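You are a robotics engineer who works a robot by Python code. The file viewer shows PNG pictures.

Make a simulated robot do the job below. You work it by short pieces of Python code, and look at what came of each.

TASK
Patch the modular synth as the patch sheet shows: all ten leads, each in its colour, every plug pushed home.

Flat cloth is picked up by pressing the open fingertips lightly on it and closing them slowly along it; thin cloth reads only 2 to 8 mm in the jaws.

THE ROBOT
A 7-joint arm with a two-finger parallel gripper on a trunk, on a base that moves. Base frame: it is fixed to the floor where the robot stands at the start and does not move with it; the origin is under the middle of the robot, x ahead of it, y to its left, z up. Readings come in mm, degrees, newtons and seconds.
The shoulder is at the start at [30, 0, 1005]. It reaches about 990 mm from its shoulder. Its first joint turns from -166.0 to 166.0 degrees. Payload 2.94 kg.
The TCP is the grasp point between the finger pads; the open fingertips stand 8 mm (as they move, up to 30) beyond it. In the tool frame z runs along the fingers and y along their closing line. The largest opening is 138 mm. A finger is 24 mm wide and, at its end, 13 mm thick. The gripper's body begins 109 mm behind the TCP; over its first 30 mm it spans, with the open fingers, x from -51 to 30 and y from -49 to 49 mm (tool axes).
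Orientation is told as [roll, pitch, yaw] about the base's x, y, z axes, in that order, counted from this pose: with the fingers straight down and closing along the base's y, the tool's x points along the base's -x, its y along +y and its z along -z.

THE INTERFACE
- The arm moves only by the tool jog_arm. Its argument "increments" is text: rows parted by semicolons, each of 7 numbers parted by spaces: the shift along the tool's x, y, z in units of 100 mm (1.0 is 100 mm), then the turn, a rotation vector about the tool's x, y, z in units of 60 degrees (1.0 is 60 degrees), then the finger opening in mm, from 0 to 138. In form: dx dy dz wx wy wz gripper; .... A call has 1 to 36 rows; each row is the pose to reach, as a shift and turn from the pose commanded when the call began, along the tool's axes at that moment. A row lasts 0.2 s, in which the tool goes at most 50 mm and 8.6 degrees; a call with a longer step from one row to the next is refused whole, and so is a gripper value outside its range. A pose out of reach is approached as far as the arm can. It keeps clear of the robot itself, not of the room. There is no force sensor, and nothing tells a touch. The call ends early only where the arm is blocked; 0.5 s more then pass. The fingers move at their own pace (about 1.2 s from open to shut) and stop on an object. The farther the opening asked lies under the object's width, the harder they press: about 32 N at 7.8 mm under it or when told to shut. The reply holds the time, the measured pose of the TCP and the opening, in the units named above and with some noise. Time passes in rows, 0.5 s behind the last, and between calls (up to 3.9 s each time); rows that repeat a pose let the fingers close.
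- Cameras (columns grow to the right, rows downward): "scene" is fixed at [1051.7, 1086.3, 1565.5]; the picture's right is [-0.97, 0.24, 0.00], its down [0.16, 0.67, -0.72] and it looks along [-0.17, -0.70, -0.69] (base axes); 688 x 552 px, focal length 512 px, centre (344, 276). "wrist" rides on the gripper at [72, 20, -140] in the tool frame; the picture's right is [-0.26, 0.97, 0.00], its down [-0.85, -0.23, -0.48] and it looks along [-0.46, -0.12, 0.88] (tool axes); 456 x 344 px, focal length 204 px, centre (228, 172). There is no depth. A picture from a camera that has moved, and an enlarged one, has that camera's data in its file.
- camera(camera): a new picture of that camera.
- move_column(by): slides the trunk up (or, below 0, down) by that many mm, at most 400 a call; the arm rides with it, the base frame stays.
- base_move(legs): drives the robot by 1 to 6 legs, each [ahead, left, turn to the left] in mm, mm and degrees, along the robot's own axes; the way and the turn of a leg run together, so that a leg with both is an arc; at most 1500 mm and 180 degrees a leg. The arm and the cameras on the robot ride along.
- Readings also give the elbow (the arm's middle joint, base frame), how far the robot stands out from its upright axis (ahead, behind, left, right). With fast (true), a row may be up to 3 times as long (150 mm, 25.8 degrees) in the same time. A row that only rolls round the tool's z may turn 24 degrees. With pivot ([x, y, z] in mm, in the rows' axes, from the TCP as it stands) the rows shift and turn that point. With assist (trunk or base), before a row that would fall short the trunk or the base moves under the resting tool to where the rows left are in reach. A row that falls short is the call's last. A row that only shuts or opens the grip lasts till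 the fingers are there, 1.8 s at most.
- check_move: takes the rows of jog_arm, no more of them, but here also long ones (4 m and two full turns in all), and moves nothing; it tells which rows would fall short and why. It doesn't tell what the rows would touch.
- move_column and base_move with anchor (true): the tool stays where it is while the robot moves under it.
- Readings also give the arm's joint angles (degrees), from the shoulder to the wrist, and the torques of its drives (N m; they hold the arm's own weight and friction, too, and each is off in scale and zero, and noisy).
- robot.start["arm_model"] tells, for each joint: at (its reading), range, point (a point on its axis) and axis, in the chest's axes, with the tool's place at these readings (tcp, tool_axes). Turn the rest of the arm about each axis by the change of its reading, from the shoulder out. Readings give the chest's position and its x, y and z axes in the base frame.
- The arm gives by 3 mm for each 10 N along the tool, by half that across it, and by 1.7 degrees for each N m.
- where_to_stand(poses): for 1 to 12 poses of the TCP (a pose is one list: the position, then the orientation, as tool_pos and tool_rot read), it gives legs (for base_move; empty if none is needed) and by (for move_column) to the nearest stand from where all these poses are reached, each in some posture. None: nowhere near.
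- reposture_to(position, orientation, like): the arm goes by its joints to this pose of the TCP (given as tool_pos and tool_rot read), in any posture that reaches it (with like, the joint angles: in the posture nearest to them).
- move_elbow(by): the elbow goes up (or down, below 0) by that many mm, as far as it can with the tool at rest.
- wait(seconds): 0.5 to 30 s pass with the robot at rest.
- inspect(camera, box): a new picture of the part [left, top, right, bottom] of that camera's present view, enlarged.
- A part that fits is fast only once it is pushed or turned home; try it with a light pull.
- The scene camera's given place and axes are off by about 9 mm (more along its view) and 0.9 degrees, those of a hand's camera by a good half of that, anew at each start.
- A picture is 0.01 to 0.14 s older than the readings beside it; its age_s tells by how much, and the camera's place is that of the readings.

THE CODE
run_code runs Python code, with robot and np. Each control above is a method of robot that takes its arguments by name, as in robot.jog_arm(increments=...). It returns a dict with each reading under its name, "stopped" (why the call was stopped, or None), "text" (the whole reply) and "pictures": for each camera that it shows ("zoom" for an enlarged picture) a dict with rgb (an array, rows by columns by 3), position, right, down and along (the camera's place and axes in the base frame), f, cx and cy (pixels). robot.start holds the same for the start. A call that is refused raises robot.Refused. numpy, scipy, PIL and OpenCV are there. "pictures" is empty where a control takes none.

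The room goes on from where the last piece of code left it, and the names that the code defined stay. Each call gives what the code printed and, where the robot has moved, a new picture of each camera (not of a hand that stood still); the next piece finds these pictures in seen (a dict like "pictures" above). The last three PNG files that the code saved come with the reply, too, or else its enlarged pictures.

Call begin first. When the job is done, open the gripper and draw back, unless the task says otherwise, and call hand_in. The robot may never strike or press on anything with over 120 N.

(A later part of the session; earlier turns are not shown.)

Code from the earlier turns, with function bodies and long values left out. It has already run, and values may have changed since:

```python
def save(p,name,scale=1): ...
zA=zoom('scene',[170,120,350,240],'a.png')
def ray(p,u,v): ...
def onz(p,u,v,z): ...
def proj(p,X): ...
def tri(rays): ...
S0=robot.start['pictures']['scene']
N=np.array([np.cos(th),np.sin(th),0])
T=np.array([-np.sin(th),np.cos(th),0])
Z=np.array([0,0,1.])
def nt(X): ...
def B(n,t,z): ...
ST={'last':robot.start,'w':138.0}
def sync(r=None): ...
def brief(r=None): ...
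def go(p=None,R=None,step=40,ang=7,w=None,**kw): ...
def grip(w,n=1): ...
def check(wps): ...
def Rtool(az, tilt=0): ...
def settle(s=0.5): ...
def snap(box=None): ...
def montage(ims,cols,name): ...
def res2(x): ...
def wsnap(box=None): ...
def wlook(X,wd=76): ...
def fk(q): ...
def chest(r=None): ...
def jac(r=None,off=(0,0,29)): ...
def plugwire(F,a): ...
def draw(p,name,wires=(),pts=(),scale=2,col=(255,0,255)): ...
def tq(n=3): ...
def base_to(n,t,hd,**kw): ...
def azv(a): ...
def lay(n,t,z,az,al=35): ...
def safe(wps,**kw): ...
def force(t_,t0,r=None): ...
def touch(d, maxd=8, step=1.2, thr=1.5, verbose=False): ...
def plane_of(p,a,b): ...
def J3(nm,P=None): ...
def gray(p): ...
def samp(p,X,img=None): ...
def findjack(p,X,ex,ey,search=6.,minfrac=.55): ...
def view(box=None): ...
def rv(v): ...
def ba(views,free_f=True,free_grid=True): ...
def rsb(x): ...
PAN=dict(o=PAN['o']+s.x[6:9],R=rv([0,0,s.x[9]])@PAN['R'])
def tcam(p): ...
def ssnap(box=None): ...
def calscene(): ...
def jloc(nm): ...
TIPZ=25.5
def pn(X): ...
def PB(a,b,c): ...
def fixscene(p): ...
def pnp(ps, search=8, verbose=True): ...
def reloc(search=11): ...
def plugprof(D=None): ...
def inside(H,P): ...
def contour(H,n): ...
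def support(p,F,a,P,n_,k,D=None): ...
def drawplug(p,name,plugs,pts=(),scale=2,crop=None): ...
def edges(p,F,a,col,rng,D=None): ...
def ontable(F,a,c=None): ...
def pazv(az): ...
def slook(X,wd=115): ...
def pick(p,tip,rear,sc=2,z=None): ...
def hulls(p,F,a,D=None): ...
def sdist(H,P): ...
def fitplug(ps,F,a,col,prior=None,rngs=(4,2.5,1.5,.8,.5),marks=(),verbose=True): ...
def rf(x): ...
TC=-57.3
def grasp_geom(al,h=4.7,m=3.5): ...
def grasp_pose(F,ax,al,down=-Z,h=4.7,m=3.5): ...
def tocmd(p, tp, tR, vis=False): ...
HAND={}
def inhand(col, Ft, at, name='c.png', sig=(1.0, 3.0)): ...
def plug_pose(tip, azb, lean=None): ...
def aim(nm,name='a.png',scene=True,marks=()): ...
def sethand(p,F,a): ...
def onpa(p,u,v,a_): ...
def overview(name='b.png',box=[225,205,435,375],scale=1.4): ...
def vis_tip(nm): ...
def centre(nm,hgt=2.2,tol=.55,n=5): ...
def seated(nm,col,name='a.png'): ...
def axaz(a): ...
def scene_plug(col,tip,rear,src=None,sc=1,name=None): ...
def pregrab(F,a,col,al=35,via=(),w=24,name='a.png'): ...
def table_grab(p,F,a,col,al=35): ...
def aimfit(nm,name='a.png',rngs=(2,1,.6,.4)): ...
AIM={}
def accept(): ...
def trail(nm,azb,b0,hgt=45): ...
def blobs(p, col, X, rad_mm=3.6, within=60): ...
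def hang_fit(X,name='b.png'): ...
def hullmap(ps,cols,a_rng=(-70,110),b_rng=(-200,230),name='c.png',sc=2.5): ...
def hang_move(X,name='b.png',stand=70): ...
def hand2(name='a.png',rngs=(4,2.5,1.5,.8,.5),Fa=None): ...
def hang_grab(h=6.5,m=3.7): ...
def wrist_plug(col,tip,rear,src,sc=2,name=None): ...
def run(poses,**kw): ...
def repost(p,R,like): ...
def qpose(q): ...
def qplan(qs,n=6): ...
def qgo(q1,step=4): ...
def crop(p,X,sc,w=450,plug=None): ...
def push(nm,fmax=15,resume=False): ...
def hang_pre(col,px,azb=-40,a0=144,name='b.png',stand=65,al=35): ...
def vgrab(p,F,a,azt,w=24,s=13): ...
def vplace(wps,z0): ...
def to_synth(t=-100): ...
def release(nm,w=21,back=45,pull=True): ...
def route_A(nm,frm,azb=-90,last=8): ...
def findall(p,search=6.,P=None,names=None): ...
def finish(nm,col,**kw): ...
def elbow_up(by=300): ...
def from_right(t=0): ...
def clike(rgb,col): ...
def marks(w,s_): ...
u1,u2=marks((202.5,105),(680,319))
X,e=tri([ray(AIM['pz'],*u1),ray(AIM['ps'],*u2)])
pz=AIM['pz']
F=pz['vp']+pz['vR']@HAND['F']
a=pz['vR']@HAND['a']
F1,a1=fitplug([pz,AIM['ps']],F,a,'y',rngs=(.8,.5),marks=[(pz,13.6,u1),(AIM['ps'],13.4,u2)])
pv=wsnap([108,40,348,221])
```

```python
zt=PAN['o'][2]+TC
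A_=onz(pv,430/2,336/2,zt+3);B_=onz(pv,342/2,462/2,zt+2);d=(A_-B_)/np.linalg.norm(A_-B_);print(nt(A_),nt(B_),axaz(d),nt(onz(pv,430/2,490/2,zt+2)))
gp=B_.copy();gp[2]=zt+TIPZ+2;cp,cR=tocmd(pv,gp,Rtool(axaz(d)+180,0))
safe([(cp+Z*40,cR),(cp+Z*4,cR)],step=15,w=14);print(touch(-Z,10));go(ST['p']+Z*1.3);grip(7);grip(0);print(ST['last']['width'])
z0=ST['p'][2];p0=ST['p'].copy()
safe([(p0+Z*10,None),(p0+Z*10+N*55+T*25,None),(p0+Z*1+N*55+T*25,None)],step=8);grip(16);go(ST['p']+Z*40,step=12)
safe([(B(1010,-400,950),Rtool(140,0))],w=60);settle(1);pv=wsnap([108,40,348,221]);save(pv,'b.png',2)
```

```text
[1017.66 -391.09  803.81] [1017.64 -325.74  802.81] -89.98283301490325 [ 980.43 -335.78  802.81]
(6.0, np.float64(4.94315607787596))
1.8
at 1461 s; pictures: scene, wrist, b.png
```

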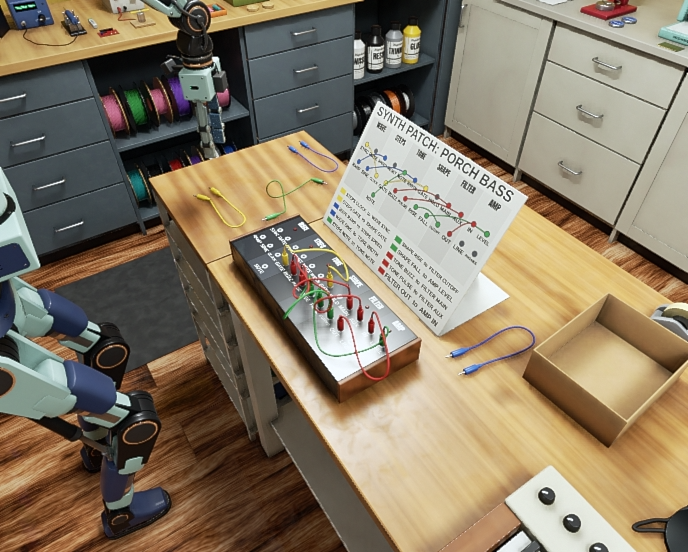

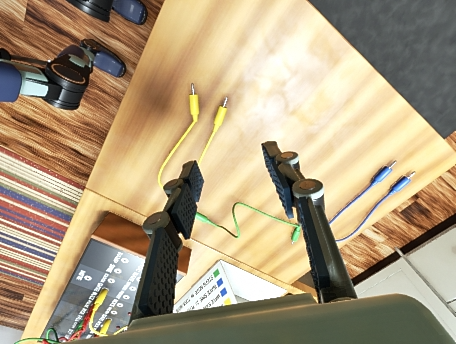

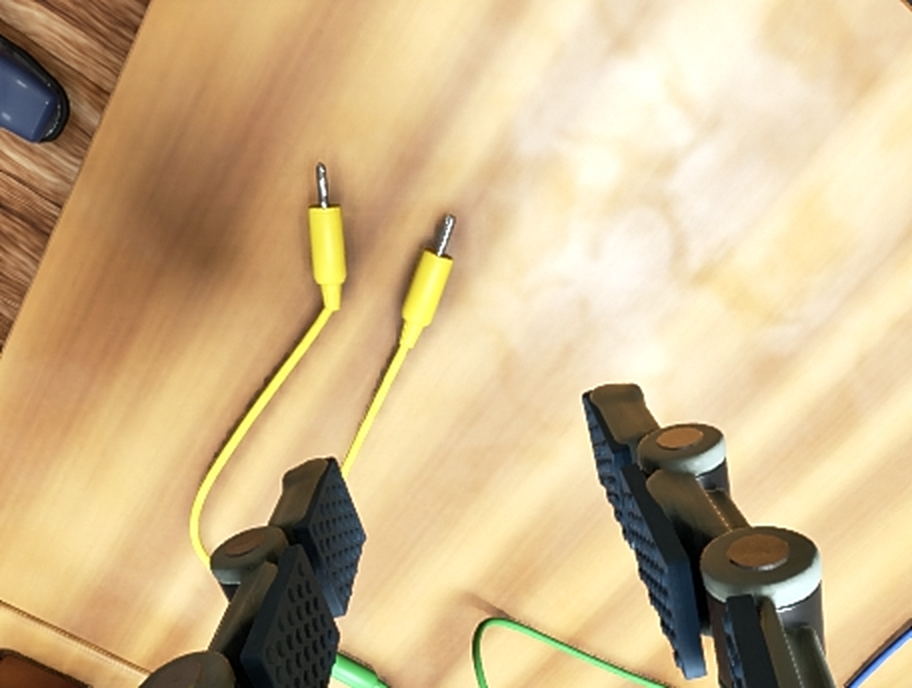

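```python
F,a=wrist_plug('y',(451,214),(407,349),pv,name='b.png');Fo,ao=pick(pv,(320,163),(333,308));v=np.cross(Z,a)
for s_ in (0,-13,-26,-36):X=Fo+ao*s_-F;print(s_,round(X@a,1),round(X@v,1))
G=pregrab(F,a,'y',w=21,via=[(ST['p']+Z*20,Rtool(110,-20))]);print(nt(ST['last']['elbow']))
```

```text
fit F [  21.08 -487.09  -51.45] a [ 23.7 -97.2   0. ] edges [69] med 0.32
az -76.7 [1032.11 -417.9   806.66]
0 0.7 43.2
-13 -11.4 38.3
-26 -23.5 33.5
-36 -32.7 29.8
t 1466.0 ntz [1024.48 -388.02  862.1 ] rot [0.0, 54.9, 122.3] w 21.0 q [15.2, 62.4, 6.6, 87.0, 46.9, 67.9, 32.8] stop None
fit F [  20.81 -487.15  -51.45] a [ 26.4 -96.5   0. ] edges [51] med 0.34
[1184.69 -187.77 1299.  ]
at 1466 s; pictures: scene, wrist, b.png, a.png
```

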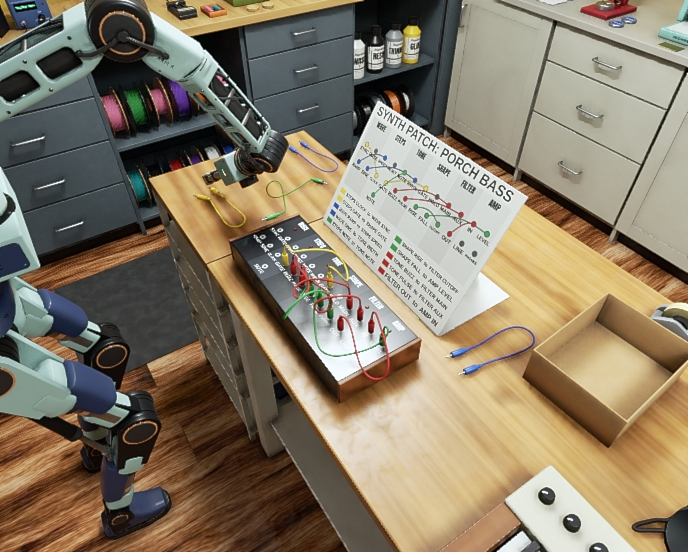

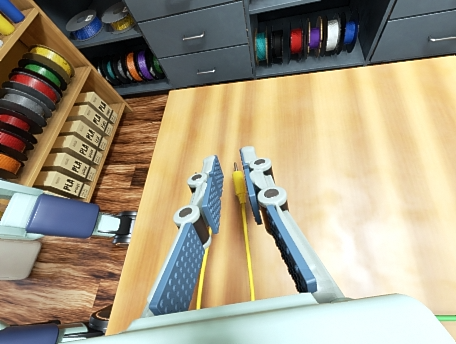

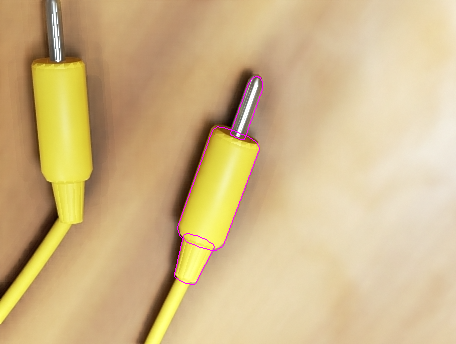

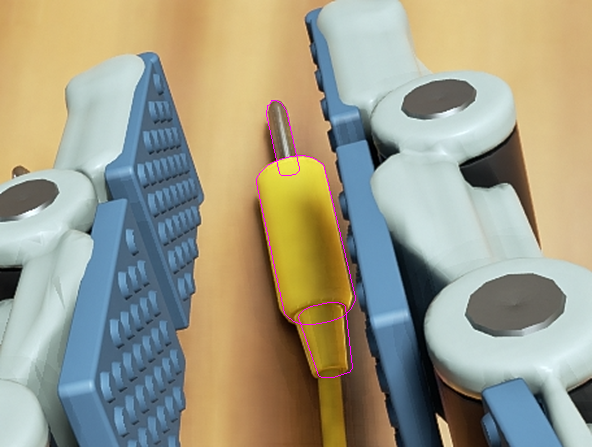

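```python
table_grab(G[0],G[1],a,'y');p0=ST['p'].copy()
safe([(p0+Z*120+T*20,None),(p0+Z*350+T*20,Rtool(100,-25))],step=20,ang=5);brief()
def to_synth(t=-50,n=1600,b=-230):
    safe([(B(1090,nt(ST['p'])[1],1220),Rtool(100,0))],step=20,ang=5)
    t0_=nt([*ST['last']['robot x, y, heading'][:2],0])[1];base_to(1660,t0_,180);base_to(1660,t,180)
    safe([(PB(200,b,345),Rtool(100,15))],step=20,ang=5);base_to(n,t,180);settle(1);reloc();brief()
to_synth()
trail('B2',268,-185);aimfit('B2');po=overview(box=[215,200,410,380],scale=1)
```

```text
touch after 3.6 1.8
width 11.7
in hand F [ 0.93  0.31 37.91] alpha 34.9 ay -0.3 nominal [ 0.96  0.45 37.92]
t 1479.2 ntz [1025.67 -365.97 1207.5 ] rot [0.0, 25.1, 119.3] w 11.7 q [2.1, 19.6, 0.0, 82.1, 24.7, 84.3, 74.2] stop None
base [1666.48 -271.98    0.  ] -180.0 None [498.0, 283.0, 283.0, 283.0] chest [1662.6, 297.6, 1164.1]
base [1658.4   -51.06    0.  ] -180.1 None [502.0, 283.0, 283.0, 283.0] chest [1580.9, 502.1, 1164.4]
base [1598.41  -50.71    0.  ] -180.3 None [491.0, 283.0, 283.0, 283.0] chest [1526.2, 485.0, 1163.5]
pnp n 10 shift [-0.27 -0.09  0.13] turn [ 0.01  0.01 -0.07] med res 0.85
panel [1014.82   69.26  857.99] -0.37618759511087424
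t 1495.3 ntz [1156.07 -161.26 1203.1 ] rot [0.2, -15.3, 119.4] w 11.7 q [-20.1, 9.5, 5.1, 93.9, -15.8, 81.0, 108.2] stop None
t 1510.4 ntz [1036.1   -72.04  910.4 ] rot [0.6, -35.0, 106.6] w 11.7 q [-18.4, 51.2, 0.1, 85.2, -37.4, 62.8, 134.1] stop None
pnp n 11 shift [-0.03  0.06 -0.52] turn [-0.08 -0.06  0.13] med res 0.26
by hand model: tip [ 1.32 -0.88  5.84] axis [ -0.19  -0.05 -57.3 ]
fit F [  22.48 -119.05   19.47] a [  -0.    -0.1 -100. ] edges [29, 66] med 0.48
tip [ 1.48 -0.07  5.67]
at 1511 s; pictures: scene, wrist, a.png, b.png
```

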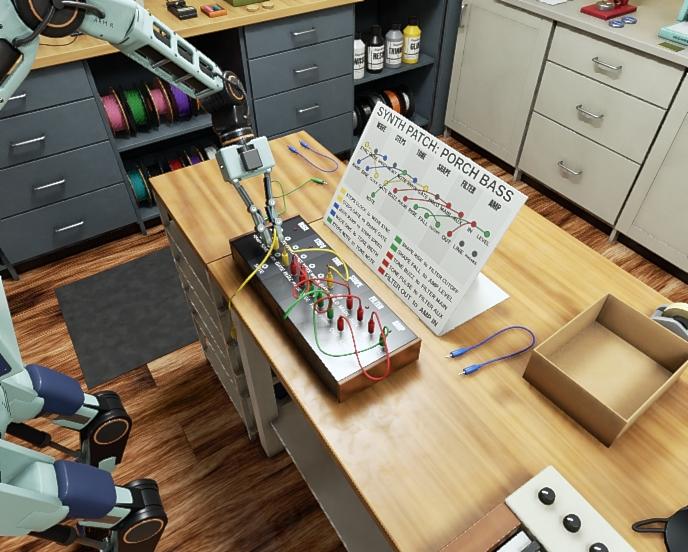

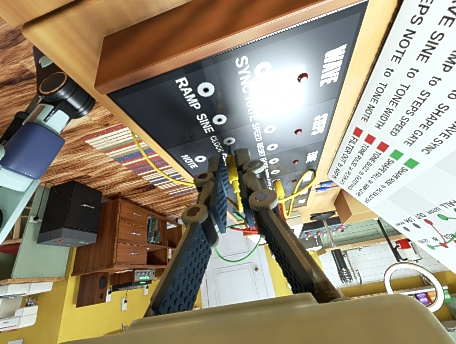

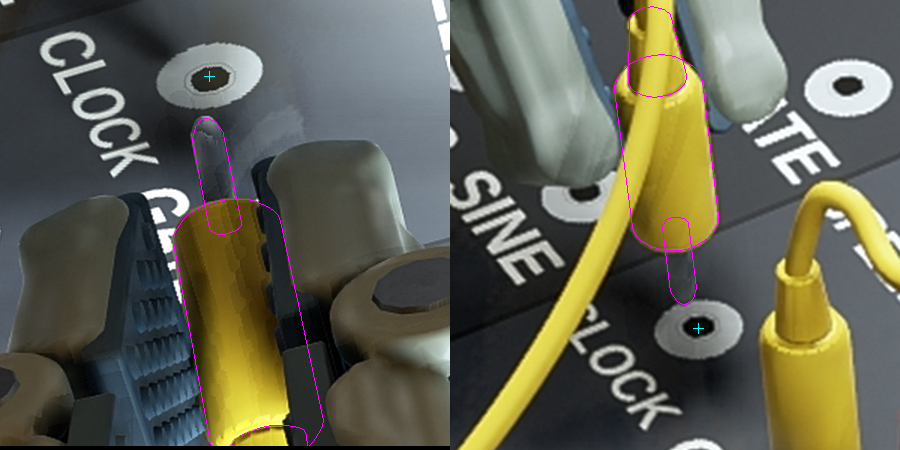

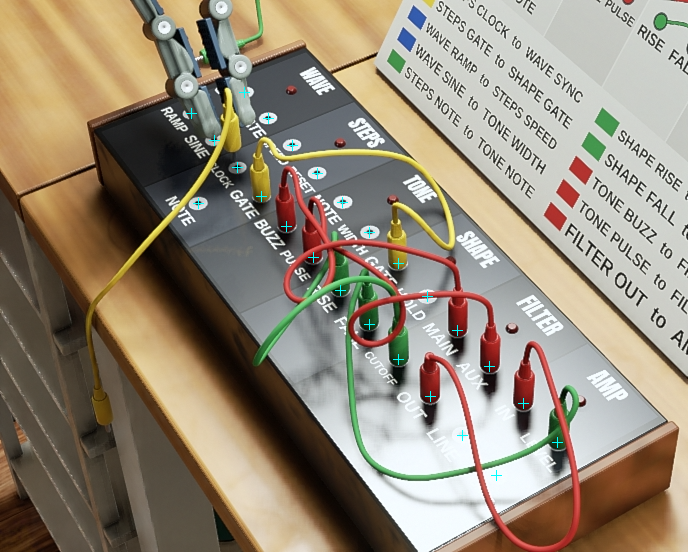

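```python
accept()
if finish('B2','y'):
    safe([(ST['p']+Z*60,None),(PB(20,-120,190),Rtool(150,10))],step=20);settle(1)
    pf=wsnap();pz=wsnap([110,30,350,211]);pnp([pf,pz],3);po=overview(box=[215,200,370,324],scale=1);hm=hullmap([pz,po],'y',a_rng=(-100,160),b_rng=(-230,60),sc=2)
```

```text
hand [ 0.36  0.23 38.51] 34.9
centre [ 1.48 -0.04  5.64]
centre [ 0.07 -0.37  2.61]
N/depth -0/-1.3 1/-2.1 3/-4.2 2/-5.4 4/-7.4 5/-8.1 8/-9.2 7/-11.3 7/-13.4 11/-13.8 13/-13.8 tip [ -0.17   0.5  -13.83] f [ 1.2  -1.32 13.14]
pull 5.9 N, tip [ -0.06   0.15 -13.56]
B2 seat [-0.02  0.35  0.3 ] [  0.41   0.38 -57.3 ]
pnp n 17 shift [-0.41 -0.47 -1.18] turn [-0.04 -0.04  0.1 ] med res 0.22
at 1543 s; pictures: scene, wrist, a.png, b.png, c.png
```

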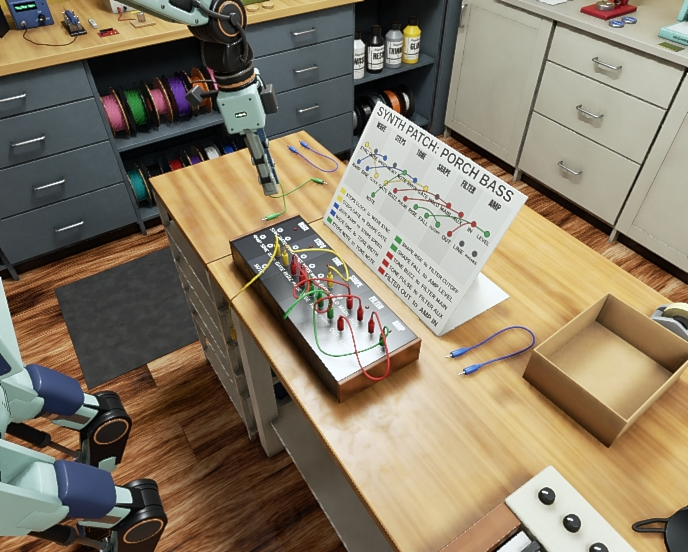

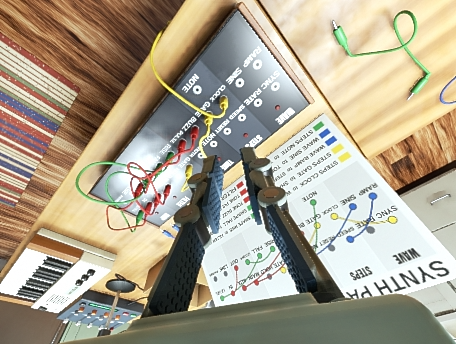

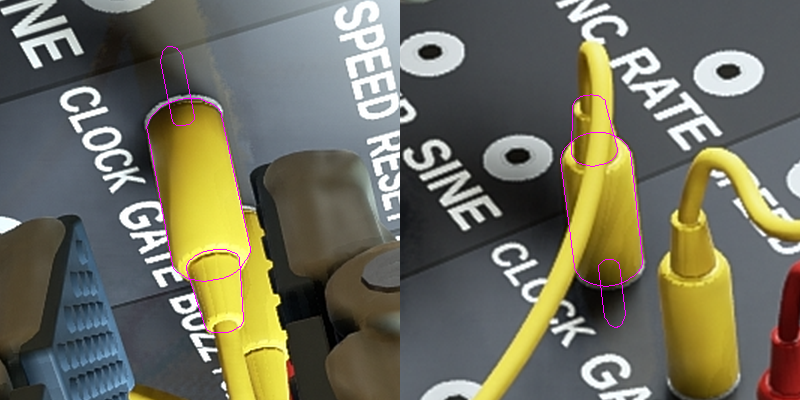

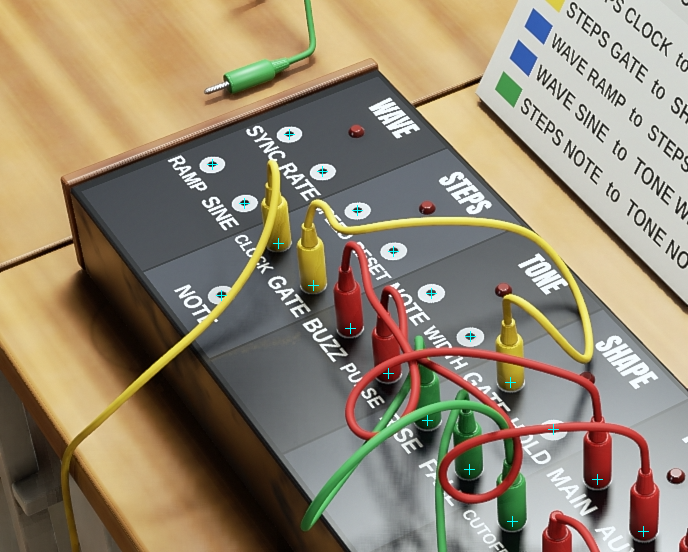

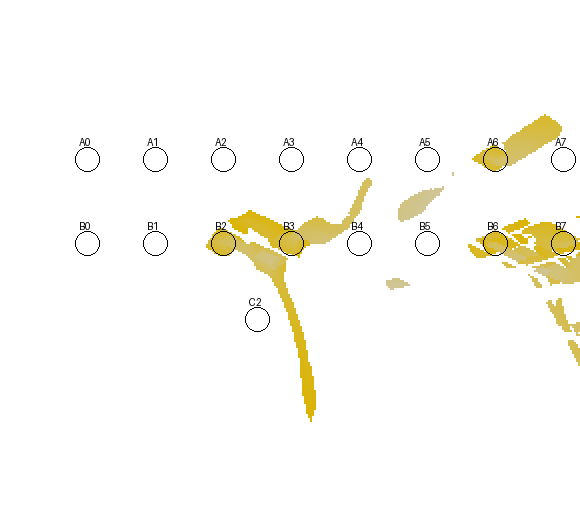

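```python
def release(nm,w=21,back=45):
    t0=ST['t0'];fz=lambda:(force(tq(1),t0)@PAN['R'])[2]
    for i in range(12):
        f=fz()
        if f<-.3: break
        go(ST['p']+Z*(2.5 if f>8 else 1.3),step=4)
    e=vis_tip(nm);print('pull',round(-f,1),'N, tip',e)
    for i in range(8):
        go(ST['p']-Z*2,step=4);f=fz()
        if f>9: break
    print('pressed again',round(f,1),vis_tip(nm));go(ST['p']+Z*(f-2)/2.4,step=4)
    grip(w);go(ST['p']-ST['R'][:,2]*back,step=12);settle()
safe([(PB(30,-300,200),Rtool(150,0))],step=30);elbow_up()
base_to(1470,-380,180)
safe([(PB(30,-260,170),Rtool(140,15))]);reloc()
F,a=scene_plug('b',(447,146),(490,174),fixscene(zA),name='b.png');print(axaz(a),nt(F))
gp,gR=grasp_pose(F,a,35);print(nt(gp-gR[:,2]*272),check([(B(850,-460,980),Rtool(100,-10)),(gp+Z*90,gR),(gp,gR)]))
```

```text
elbow [1339.43  -91.29 1441.7 ] [-7.3, 34.7, 18.2, 81.0, -11.4, 66.2, 57.0]
base [1471.73 -374.62    0.  ] -180.1 None [611.0, 283.0, 283.0, 283.0] chest [1512.7, 135.8, 1163.9]
pnp n 5 shift [-0.81 -0.22  0.06] turn [ 0.11  0.01 -0.12] med res 0.55
panel [1015.1    69.44  857.93] -0.25887136076444106
fit F [-248.68 -561.65  -51.45] a [  4.9 -99.9  -0. ] edges [64] med 0.43
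-87.45325020787959 [ 763.89 -491.08  806.48]
[ 753.04 -236.91  981.78] would fall short: row 3 (row 3: the arm is stretched; short by 56.0 mm and 0.0 degrees; the last pose is in reach with the trunk moved by -100.0 mm; with assist the robot looks for a place from which the rows are in reach)
at 1554 s; pictures: scene, wrist, b.png
```

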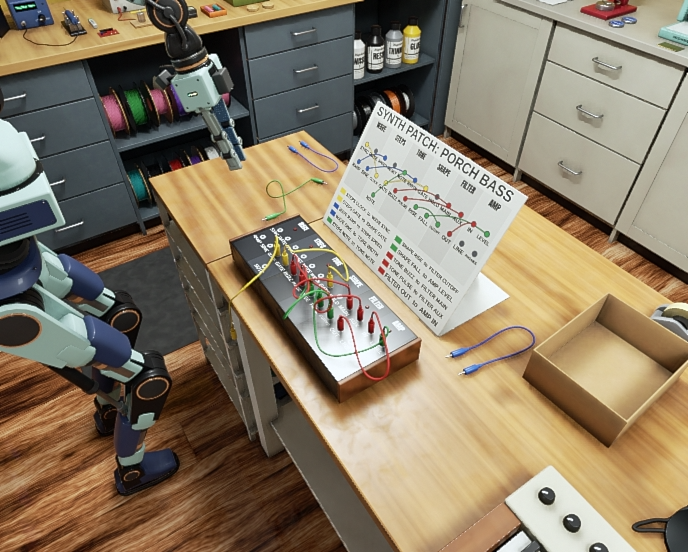

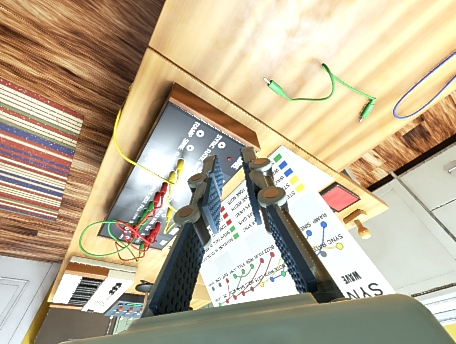

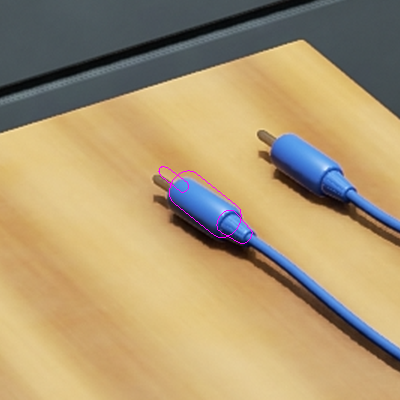

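```python
r=robot.move_column(by=-50);ST['last']=r;settle();sync()
safe([(B(900,-440,980),Rtool(110,0)),(B(790,-470,930),Rtool(100,0))],step=25,w=40);settle(1);brief()
p=wlook(F-a*10,76);F,a=fitplug([p],F,a,'b',prior=ontable);drawplug(p,'a.png',[(F,a)],scale=1);print(axaz(a),nt(F))
```

```text
t 1561.0 ntz [ 791.23 -472.33  931.7 ] rot [0.2, 0.0, 119.4] w 39.7 q [-6.6, 55.6, 5.2, 54.1, -4.5, 70.3, 90.6] stop None
fit F [-247.69 -558.85  -51.45] a [ 13.2 -99.1   0. ] edges [64] med 0.42
-82.65284462691976 [ 764.89 -488.29  806.48]
at 1561 s; pictures: scene, wrist, a.png
```

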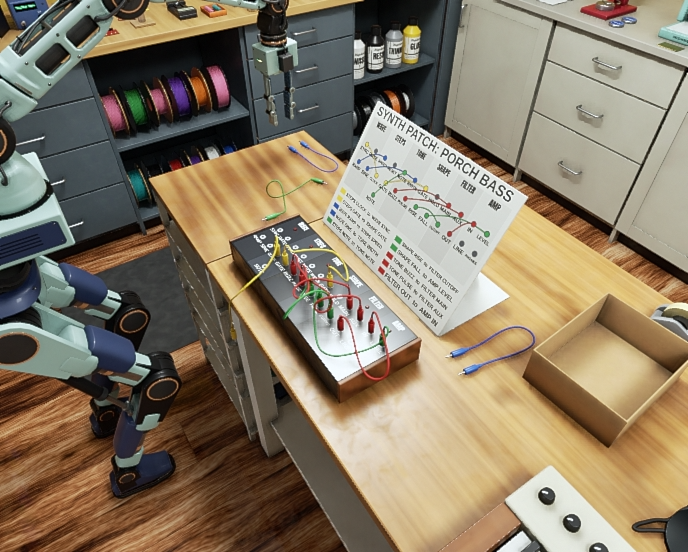

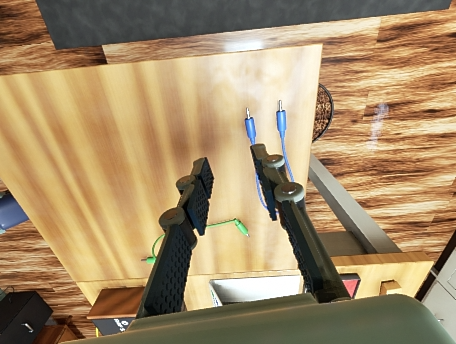

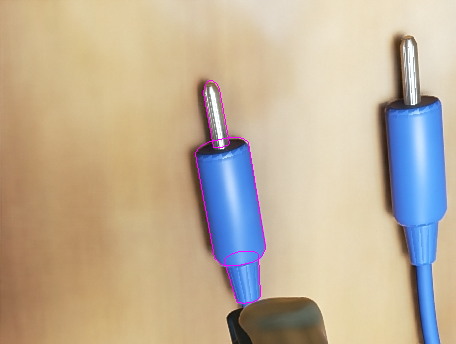

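```python
z0=vgrab(p,F,a,axaz(a)+180)
vplace([(900,-450,100,25),(1050,-400,80,25),(1010,-465,60,10)],z0);brief();pv=wsnap([108,50,348,231]);save(pv,'b.png',2)
```

```text
touch 3.6 4.0
width 11.6
t 1585.2 ntz [1009.29 -467.28  899.5 ] rot [0.3, 0.1, 79.4] w 25.6 q [-18.4, 26.8, -7.1, 113.9, 4.8, 39.5, 128.0] stop None
at 1585 s; pictures: scene, wrist, b.png
```

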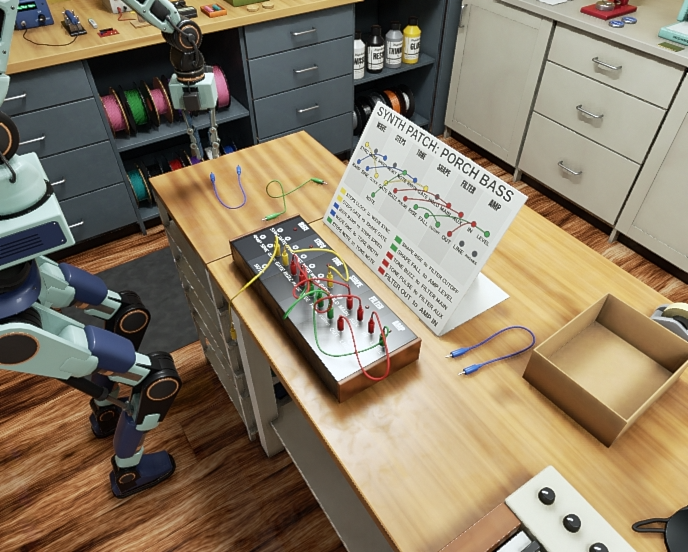

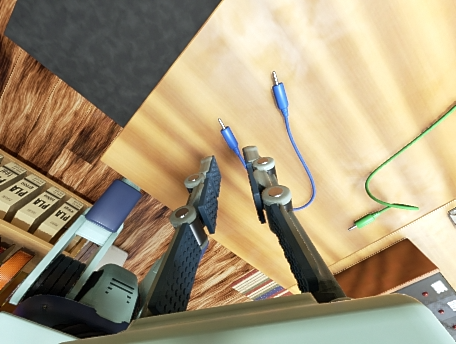

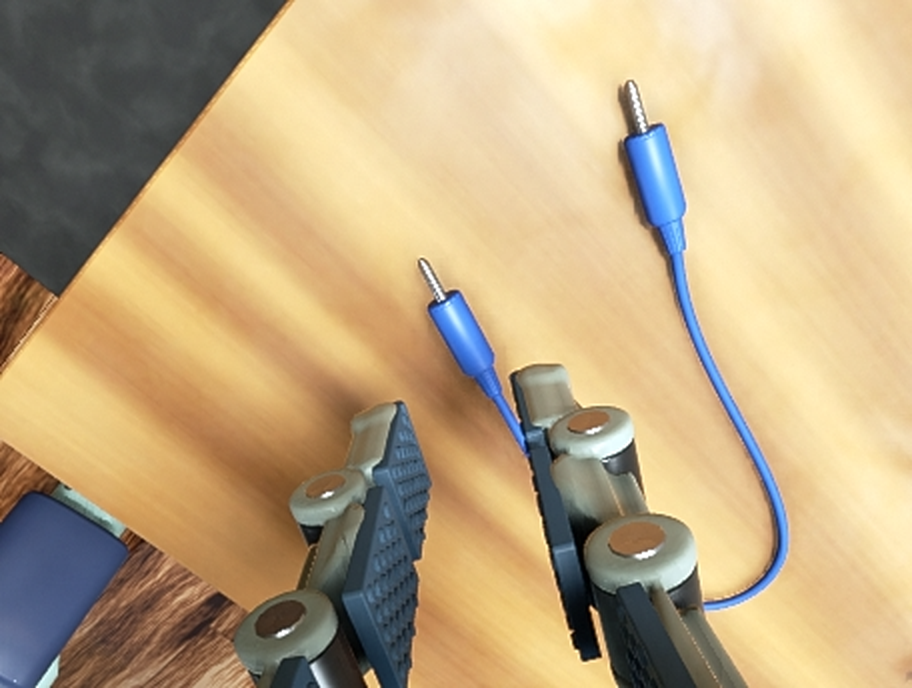

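```python
import inspect as _insp
F,a=wrist_plug('b',(421,258),(497,397),pv,name='a.png')
brief()
s_=robot.camera(camera='scene')
from PIL import Image
Image.fromarray(s_['pictures']['scene']['rgb']).resize((1376,1104),Image.LANCZOS).save('b.png')
```

```text
fit F [  -7.58 -551.17  -51.45] a [-29.7 -95.5   0. ] edges [65] med 0.43
az -107.5 [1005.03 -481.69  806.48]
t 1585.2 ntz [1009.29 -467.28  899.5 ] rot [0.3, 0.1, 79.4] w 25.6 q [-18.4, 26.8, -7.1, 113.9, 4.8, 39.5, 128.0] stop None
at 1585 s; pictures: a.png, b.png
```

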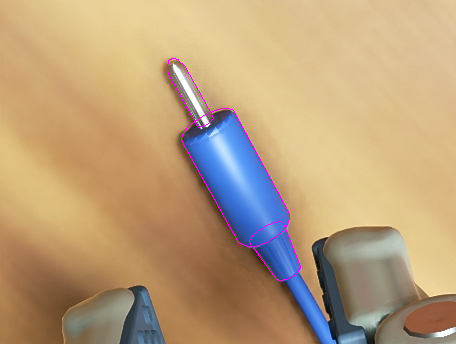

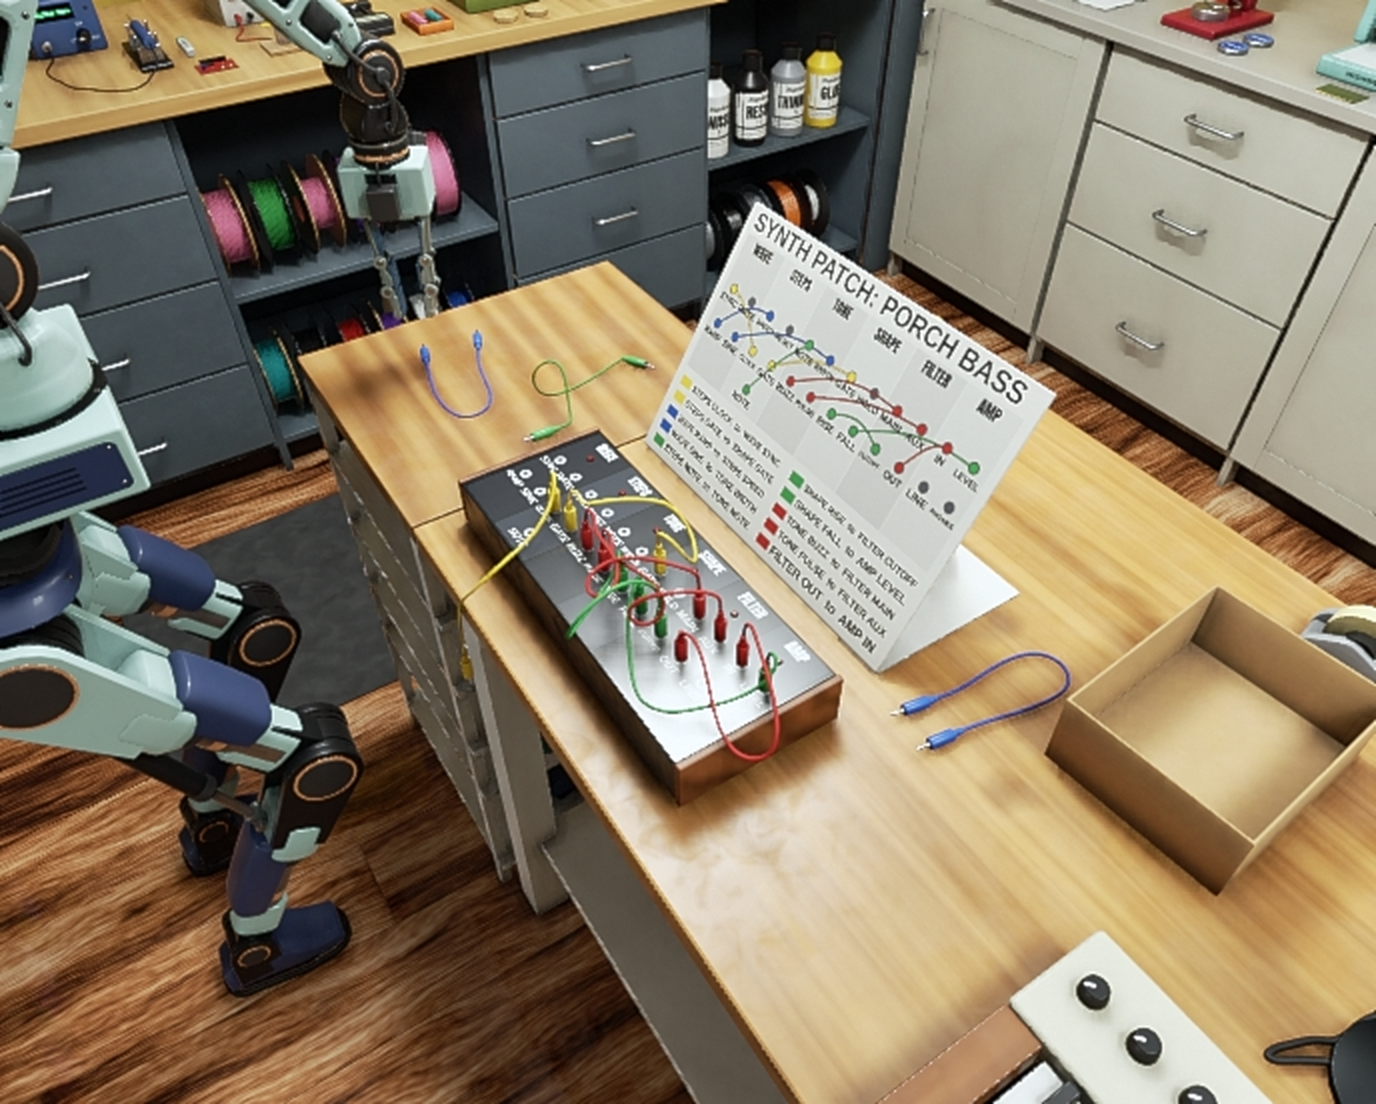

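```python
gp,gR=grasp_pose(F,a*[1,1,0],35)
print(nt(gp),gR[:,2]@N,gR[:,2]@T,gR[2,2])
print(check([(ST['p']+Z*40,ST['R']),(gp+Z*90,gR),(gp+Z*35,gR),(gp,gR)]))
print(ST['last']['chest position'],nt(ST['last']['elbow']))
```

```text
[1014.98 -451.68  825.74] -0.24662391224109081 -0.7811444921227655 -0.573576436351046
every row is in reach
[1512.2, 134.5, 1113.4] [1256.5  -430.93 1420.4 ]
at 1585 s; pictures: scene, wrist
```

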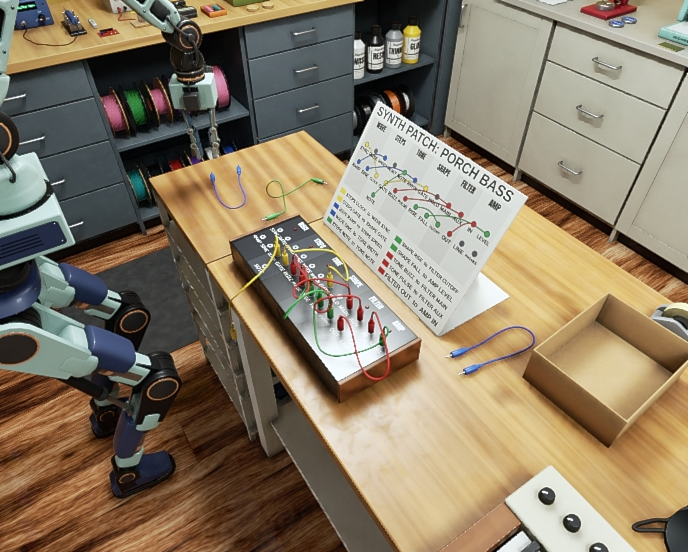

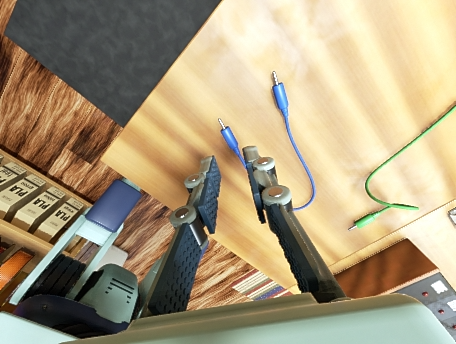

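```python
base_to(1540,-320,180,anchor=True);settle(1);brief()
p=wlook(F-a*10,90);F,a=fitplug([p],F,a,'b',prior=ontable);print(nt(F),axaz(a))
G=pregrab(F,a,'b',via=[(ST['p']+Z*40,None)])
```

```text
base [1539.96 -325.07    0.  ] -180.4 None [604.0, 283.0, 283.0, 283.0] chest [1559.1, 207.2, 1112.2]
t 1589.2 ntz [1008.6  -466.82  900.3 ] rot [0.3, 0.1, 79.4] w 25.6 q [-20.5, 36.1, -5.0, 96.6, 3.9, 47.3, 133.5] stop None
fit F [  -7.19 -550.35  -51.45] a [-29.7 -95.5   0. ] edges [65] med 0.45
[1005.42 -480.87  806.48] -107.56313582543935
t 1593.4 ntz [1016.33 -451.52  860.9 ] rot [-0.6, 54.7, 91.3] w 24.1 q [41.4, 54.8, 37.3, 113.9, 56.2, 30.7, 37.6] stop None
fit F [  -7.46 -550.95  -51.45] a [-27.5 -96.1   0. ] edges [74] med 0.85
at 1593 s; pictures: scene, wrist, a.png
```

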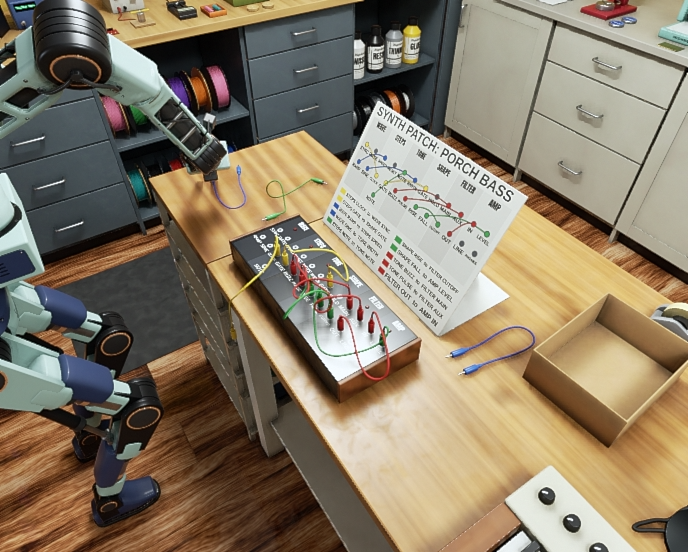

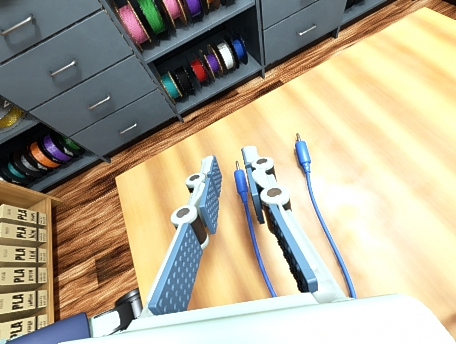

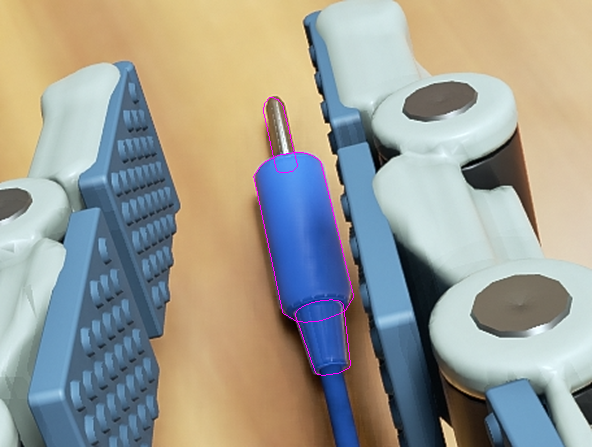

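```python
table_grab(*G,'b');brief()
p=snap([195,135,271,192]);drawplug(tcam(p),'a.png',[(HAND['F'],HAND['a'])],scale=1.5)
```

```text
touch after 3.6 2.0
width 11.3
in hand F [ 0.37  0.71 37.57] alpha 34.7 ay 0.7 nominal [ 0.96  0.45 37.92]
t 1602.1 ntz [1014.89 -450.17  856.3 ] rot [0.4, 55.0, 93.5] w 11.3 q [40.5, 55.6, 36.4, 112.4, 55.0, 32.0, 37.3] stop None
at 1602 s; pictures: scene, wrist, a.png
```

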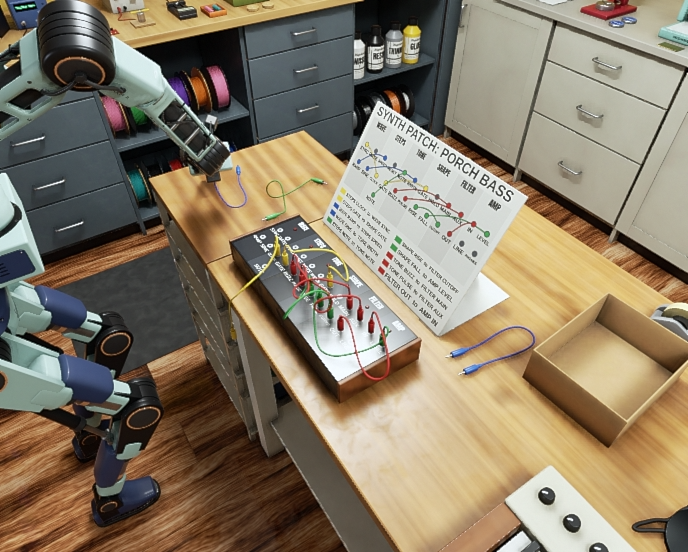

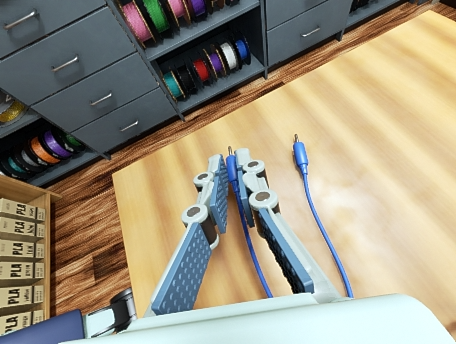

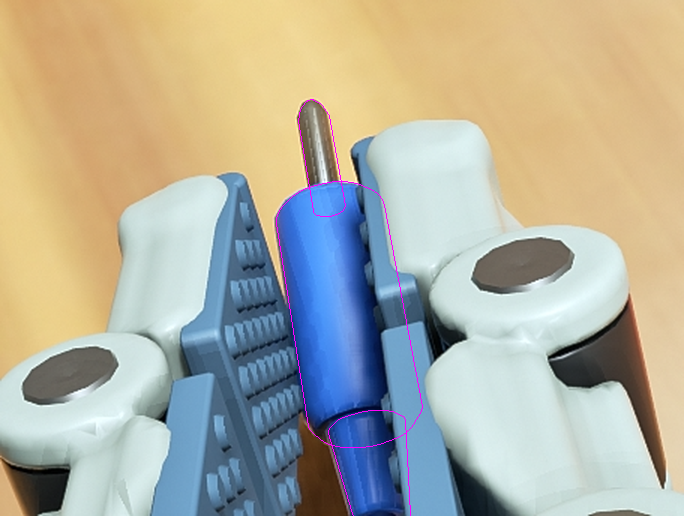

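```python
r=robot.move_column(by=50);ST['last']=r;settle();sync();brief()
p0=ST['p'].copy()
safe([(p0+Z*70+T*20,None),(p0+Z*300+T*20,Rtool(100,-25))],step=20,ang=5);settle();brief();elbow_up()
```

```text
t 1603.8 ntz [1013.93 -452.9   908.  ] rot [0.4, 55.0, 93.5] w 11.3 q [40.3, 55.0, 36.1, 112.5, 55.4, 32.5, 37.4] stop None
t 1608.6 ntz [1014.62 -431.09 1206.5 ] rot [-0.3, 25.3, 119.1] w 11.3 q [18.3, 23.3, 25.8, 78.6, 15.4, 82.7, 83.3] stop None
elbow [1341.46 -282.41 1480.6 ] [18.3, 23.3, 25.8, 78.6, 15.4, 82.7, 83.3]
at 1611 s; pictures: scene, wrist
```

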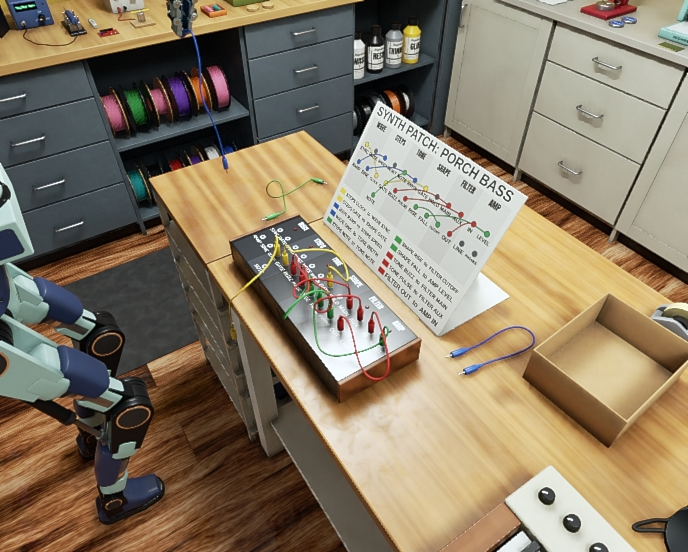

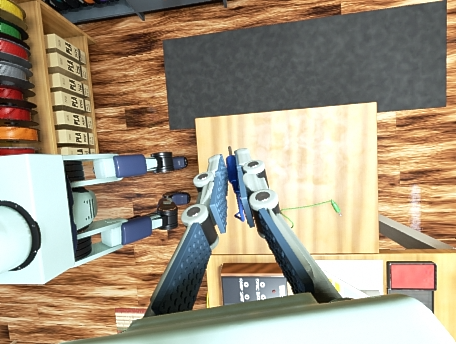

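```python
to_synth();elbow_up()
```

```text
base [1656.14 -322.09    0.  ] -180.5 None [502.0, 283.0, 283.0, 283.0] chest [1670.4, 246.3, 1160.7]
base [1662.22  -53.46    0.  ] -180.4 None [502.0, 283.0, 283.0, 283.0] chest [1585.6, 500.3, 1160.8]
base [1595.44  -52.52    0.  ] -180.6 None [492.0, 283.0, 283.0, 283.0] chest [1525.6, 481.7, 1161.4]
pnp n 9 shift [ 0.72  0.03 -0.93] turn [ 0.04 -0.01  0.27] med res 0.66
panel [1015.4    70.05  858.86] -0.5284431039432101
t 1631.4 ntz [1152.21 -156.29 1202.8 ] rot [0.3, -14.8, 119.5] w 11.3 q [-0.3, 10.1, 27.0, 93.9, -19.0, 81.8, 110.1] stop None
elbow [1476.78  -67.04 1510.4 ] [-0.3, 10.1, 27.0, 93.9, -19.0, 81.8, 110.1]
at 1634 s; pictures: scene, wrist
```

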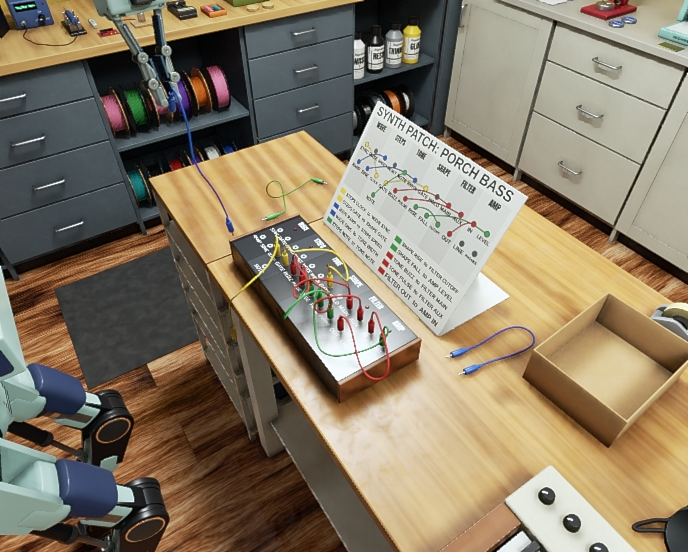

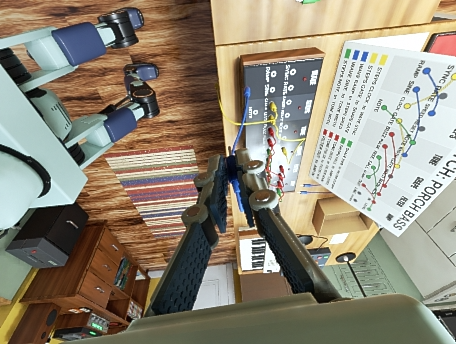

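```python
pw=wsnap();sf=fixscene(dict(robot.camera(camera='scene')['pictures']['scene']))
X,e=tri([ray(pw,247,95),ray(sf,230,228)]);print(pn(X),e,'hand',pn(ST['p']))
```

```text
[  89.9  -174.68   64.16] [1.8, 1.8] hand [ 138.88 -225.07  343.94]
at 1640 s; pictures: none, as the robot has not moved
```

```python
safe([(PB(190,-220,344),None),plug_pose(PB(200,-205,270),268)],step=20,ang=5);settle(1.5);brief()
z=ssnap([180,130,340,370]);draw(z,'a.png',pts=[PB(140.5,b,TC) for b in range(-240,0,40)],scale=1.3)
```

```text
t 1648.7 ntz [1211.79 -158.09 1173.3 ] rot [-0.9, -34.5, 107.5] w 11.3 q [-10.9, 14.6, 29.8, 100.2, -31.0, 93.2, 138.7] stop None
at 1650 s; pictures: scene, wrist, a.png
```

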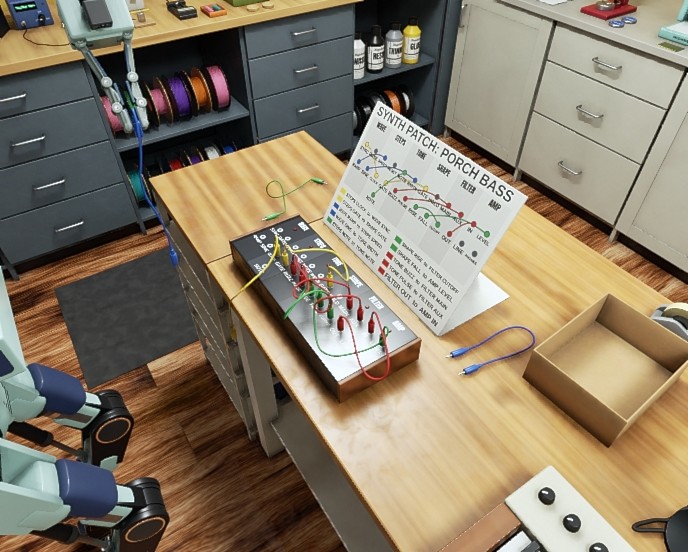

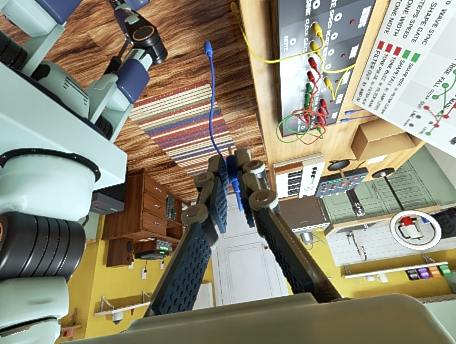

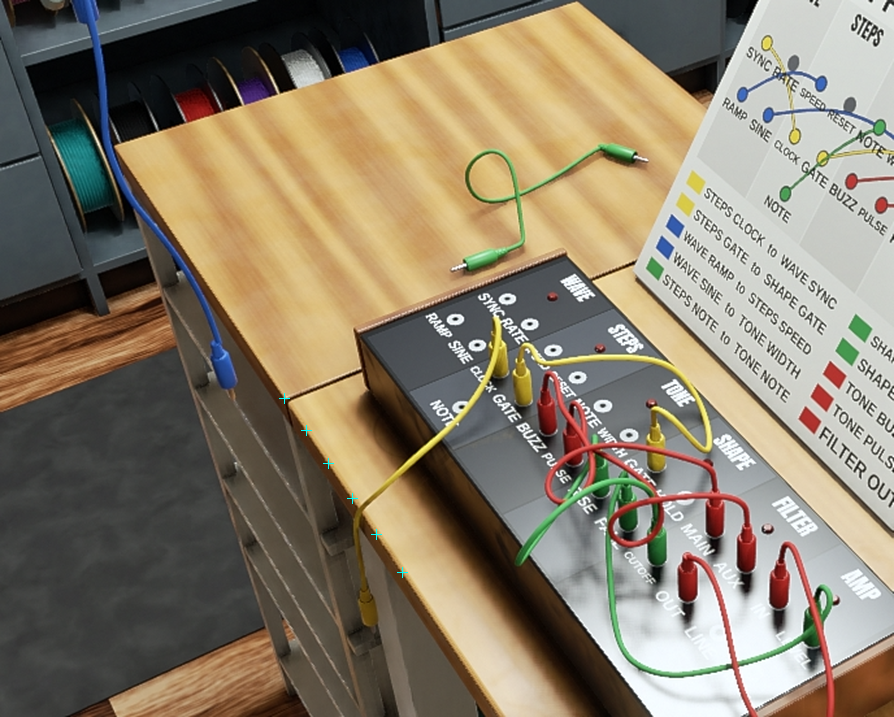

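```python
pw=wsnap();sf=fixscene(dict(robot.camera(camera='scene')['pictures']['scene']))
X,e=tri([ray(pw,208,49),ray(sf,174,257)]);print(pn(X),e,'hand',pn(ST['p']))
trail('B1',268,-205);aimfit('B1');z=ssnap([180,170,340,370]);draw(z,'b.png',pts=[J3('B1')],scale=1.3)
```

```text
[ 212.05 -172.72   47.43] [0.7, 0.7] hand [ 199.57 -226.09  314.9 ]
t 1665.1 ntz [1034.44 -104.75  910.5 ] rot [-1.0, -34.7, 107.5] w 11.3 q [-9.0, 54.0, 19.5, 81.6, -48.9, 73.4, 141.2] stop None
pnp n 8 shift [0.21 0.35 0.54] turn [-0.02 -0.03 -0.06] med res 0.58
by hand model: tip [1.05 0.   7.58] axis [  0.2   -0.16 -57.3 ]
fit F [  22.58 -151.82   20.76] a [  2.9   2.2 -99.9] edges [20, 66] med 0.34
tip [1.98 1.48 6.97]
at 1666 s; pictures: scene, wrist, a.png, b.png
```

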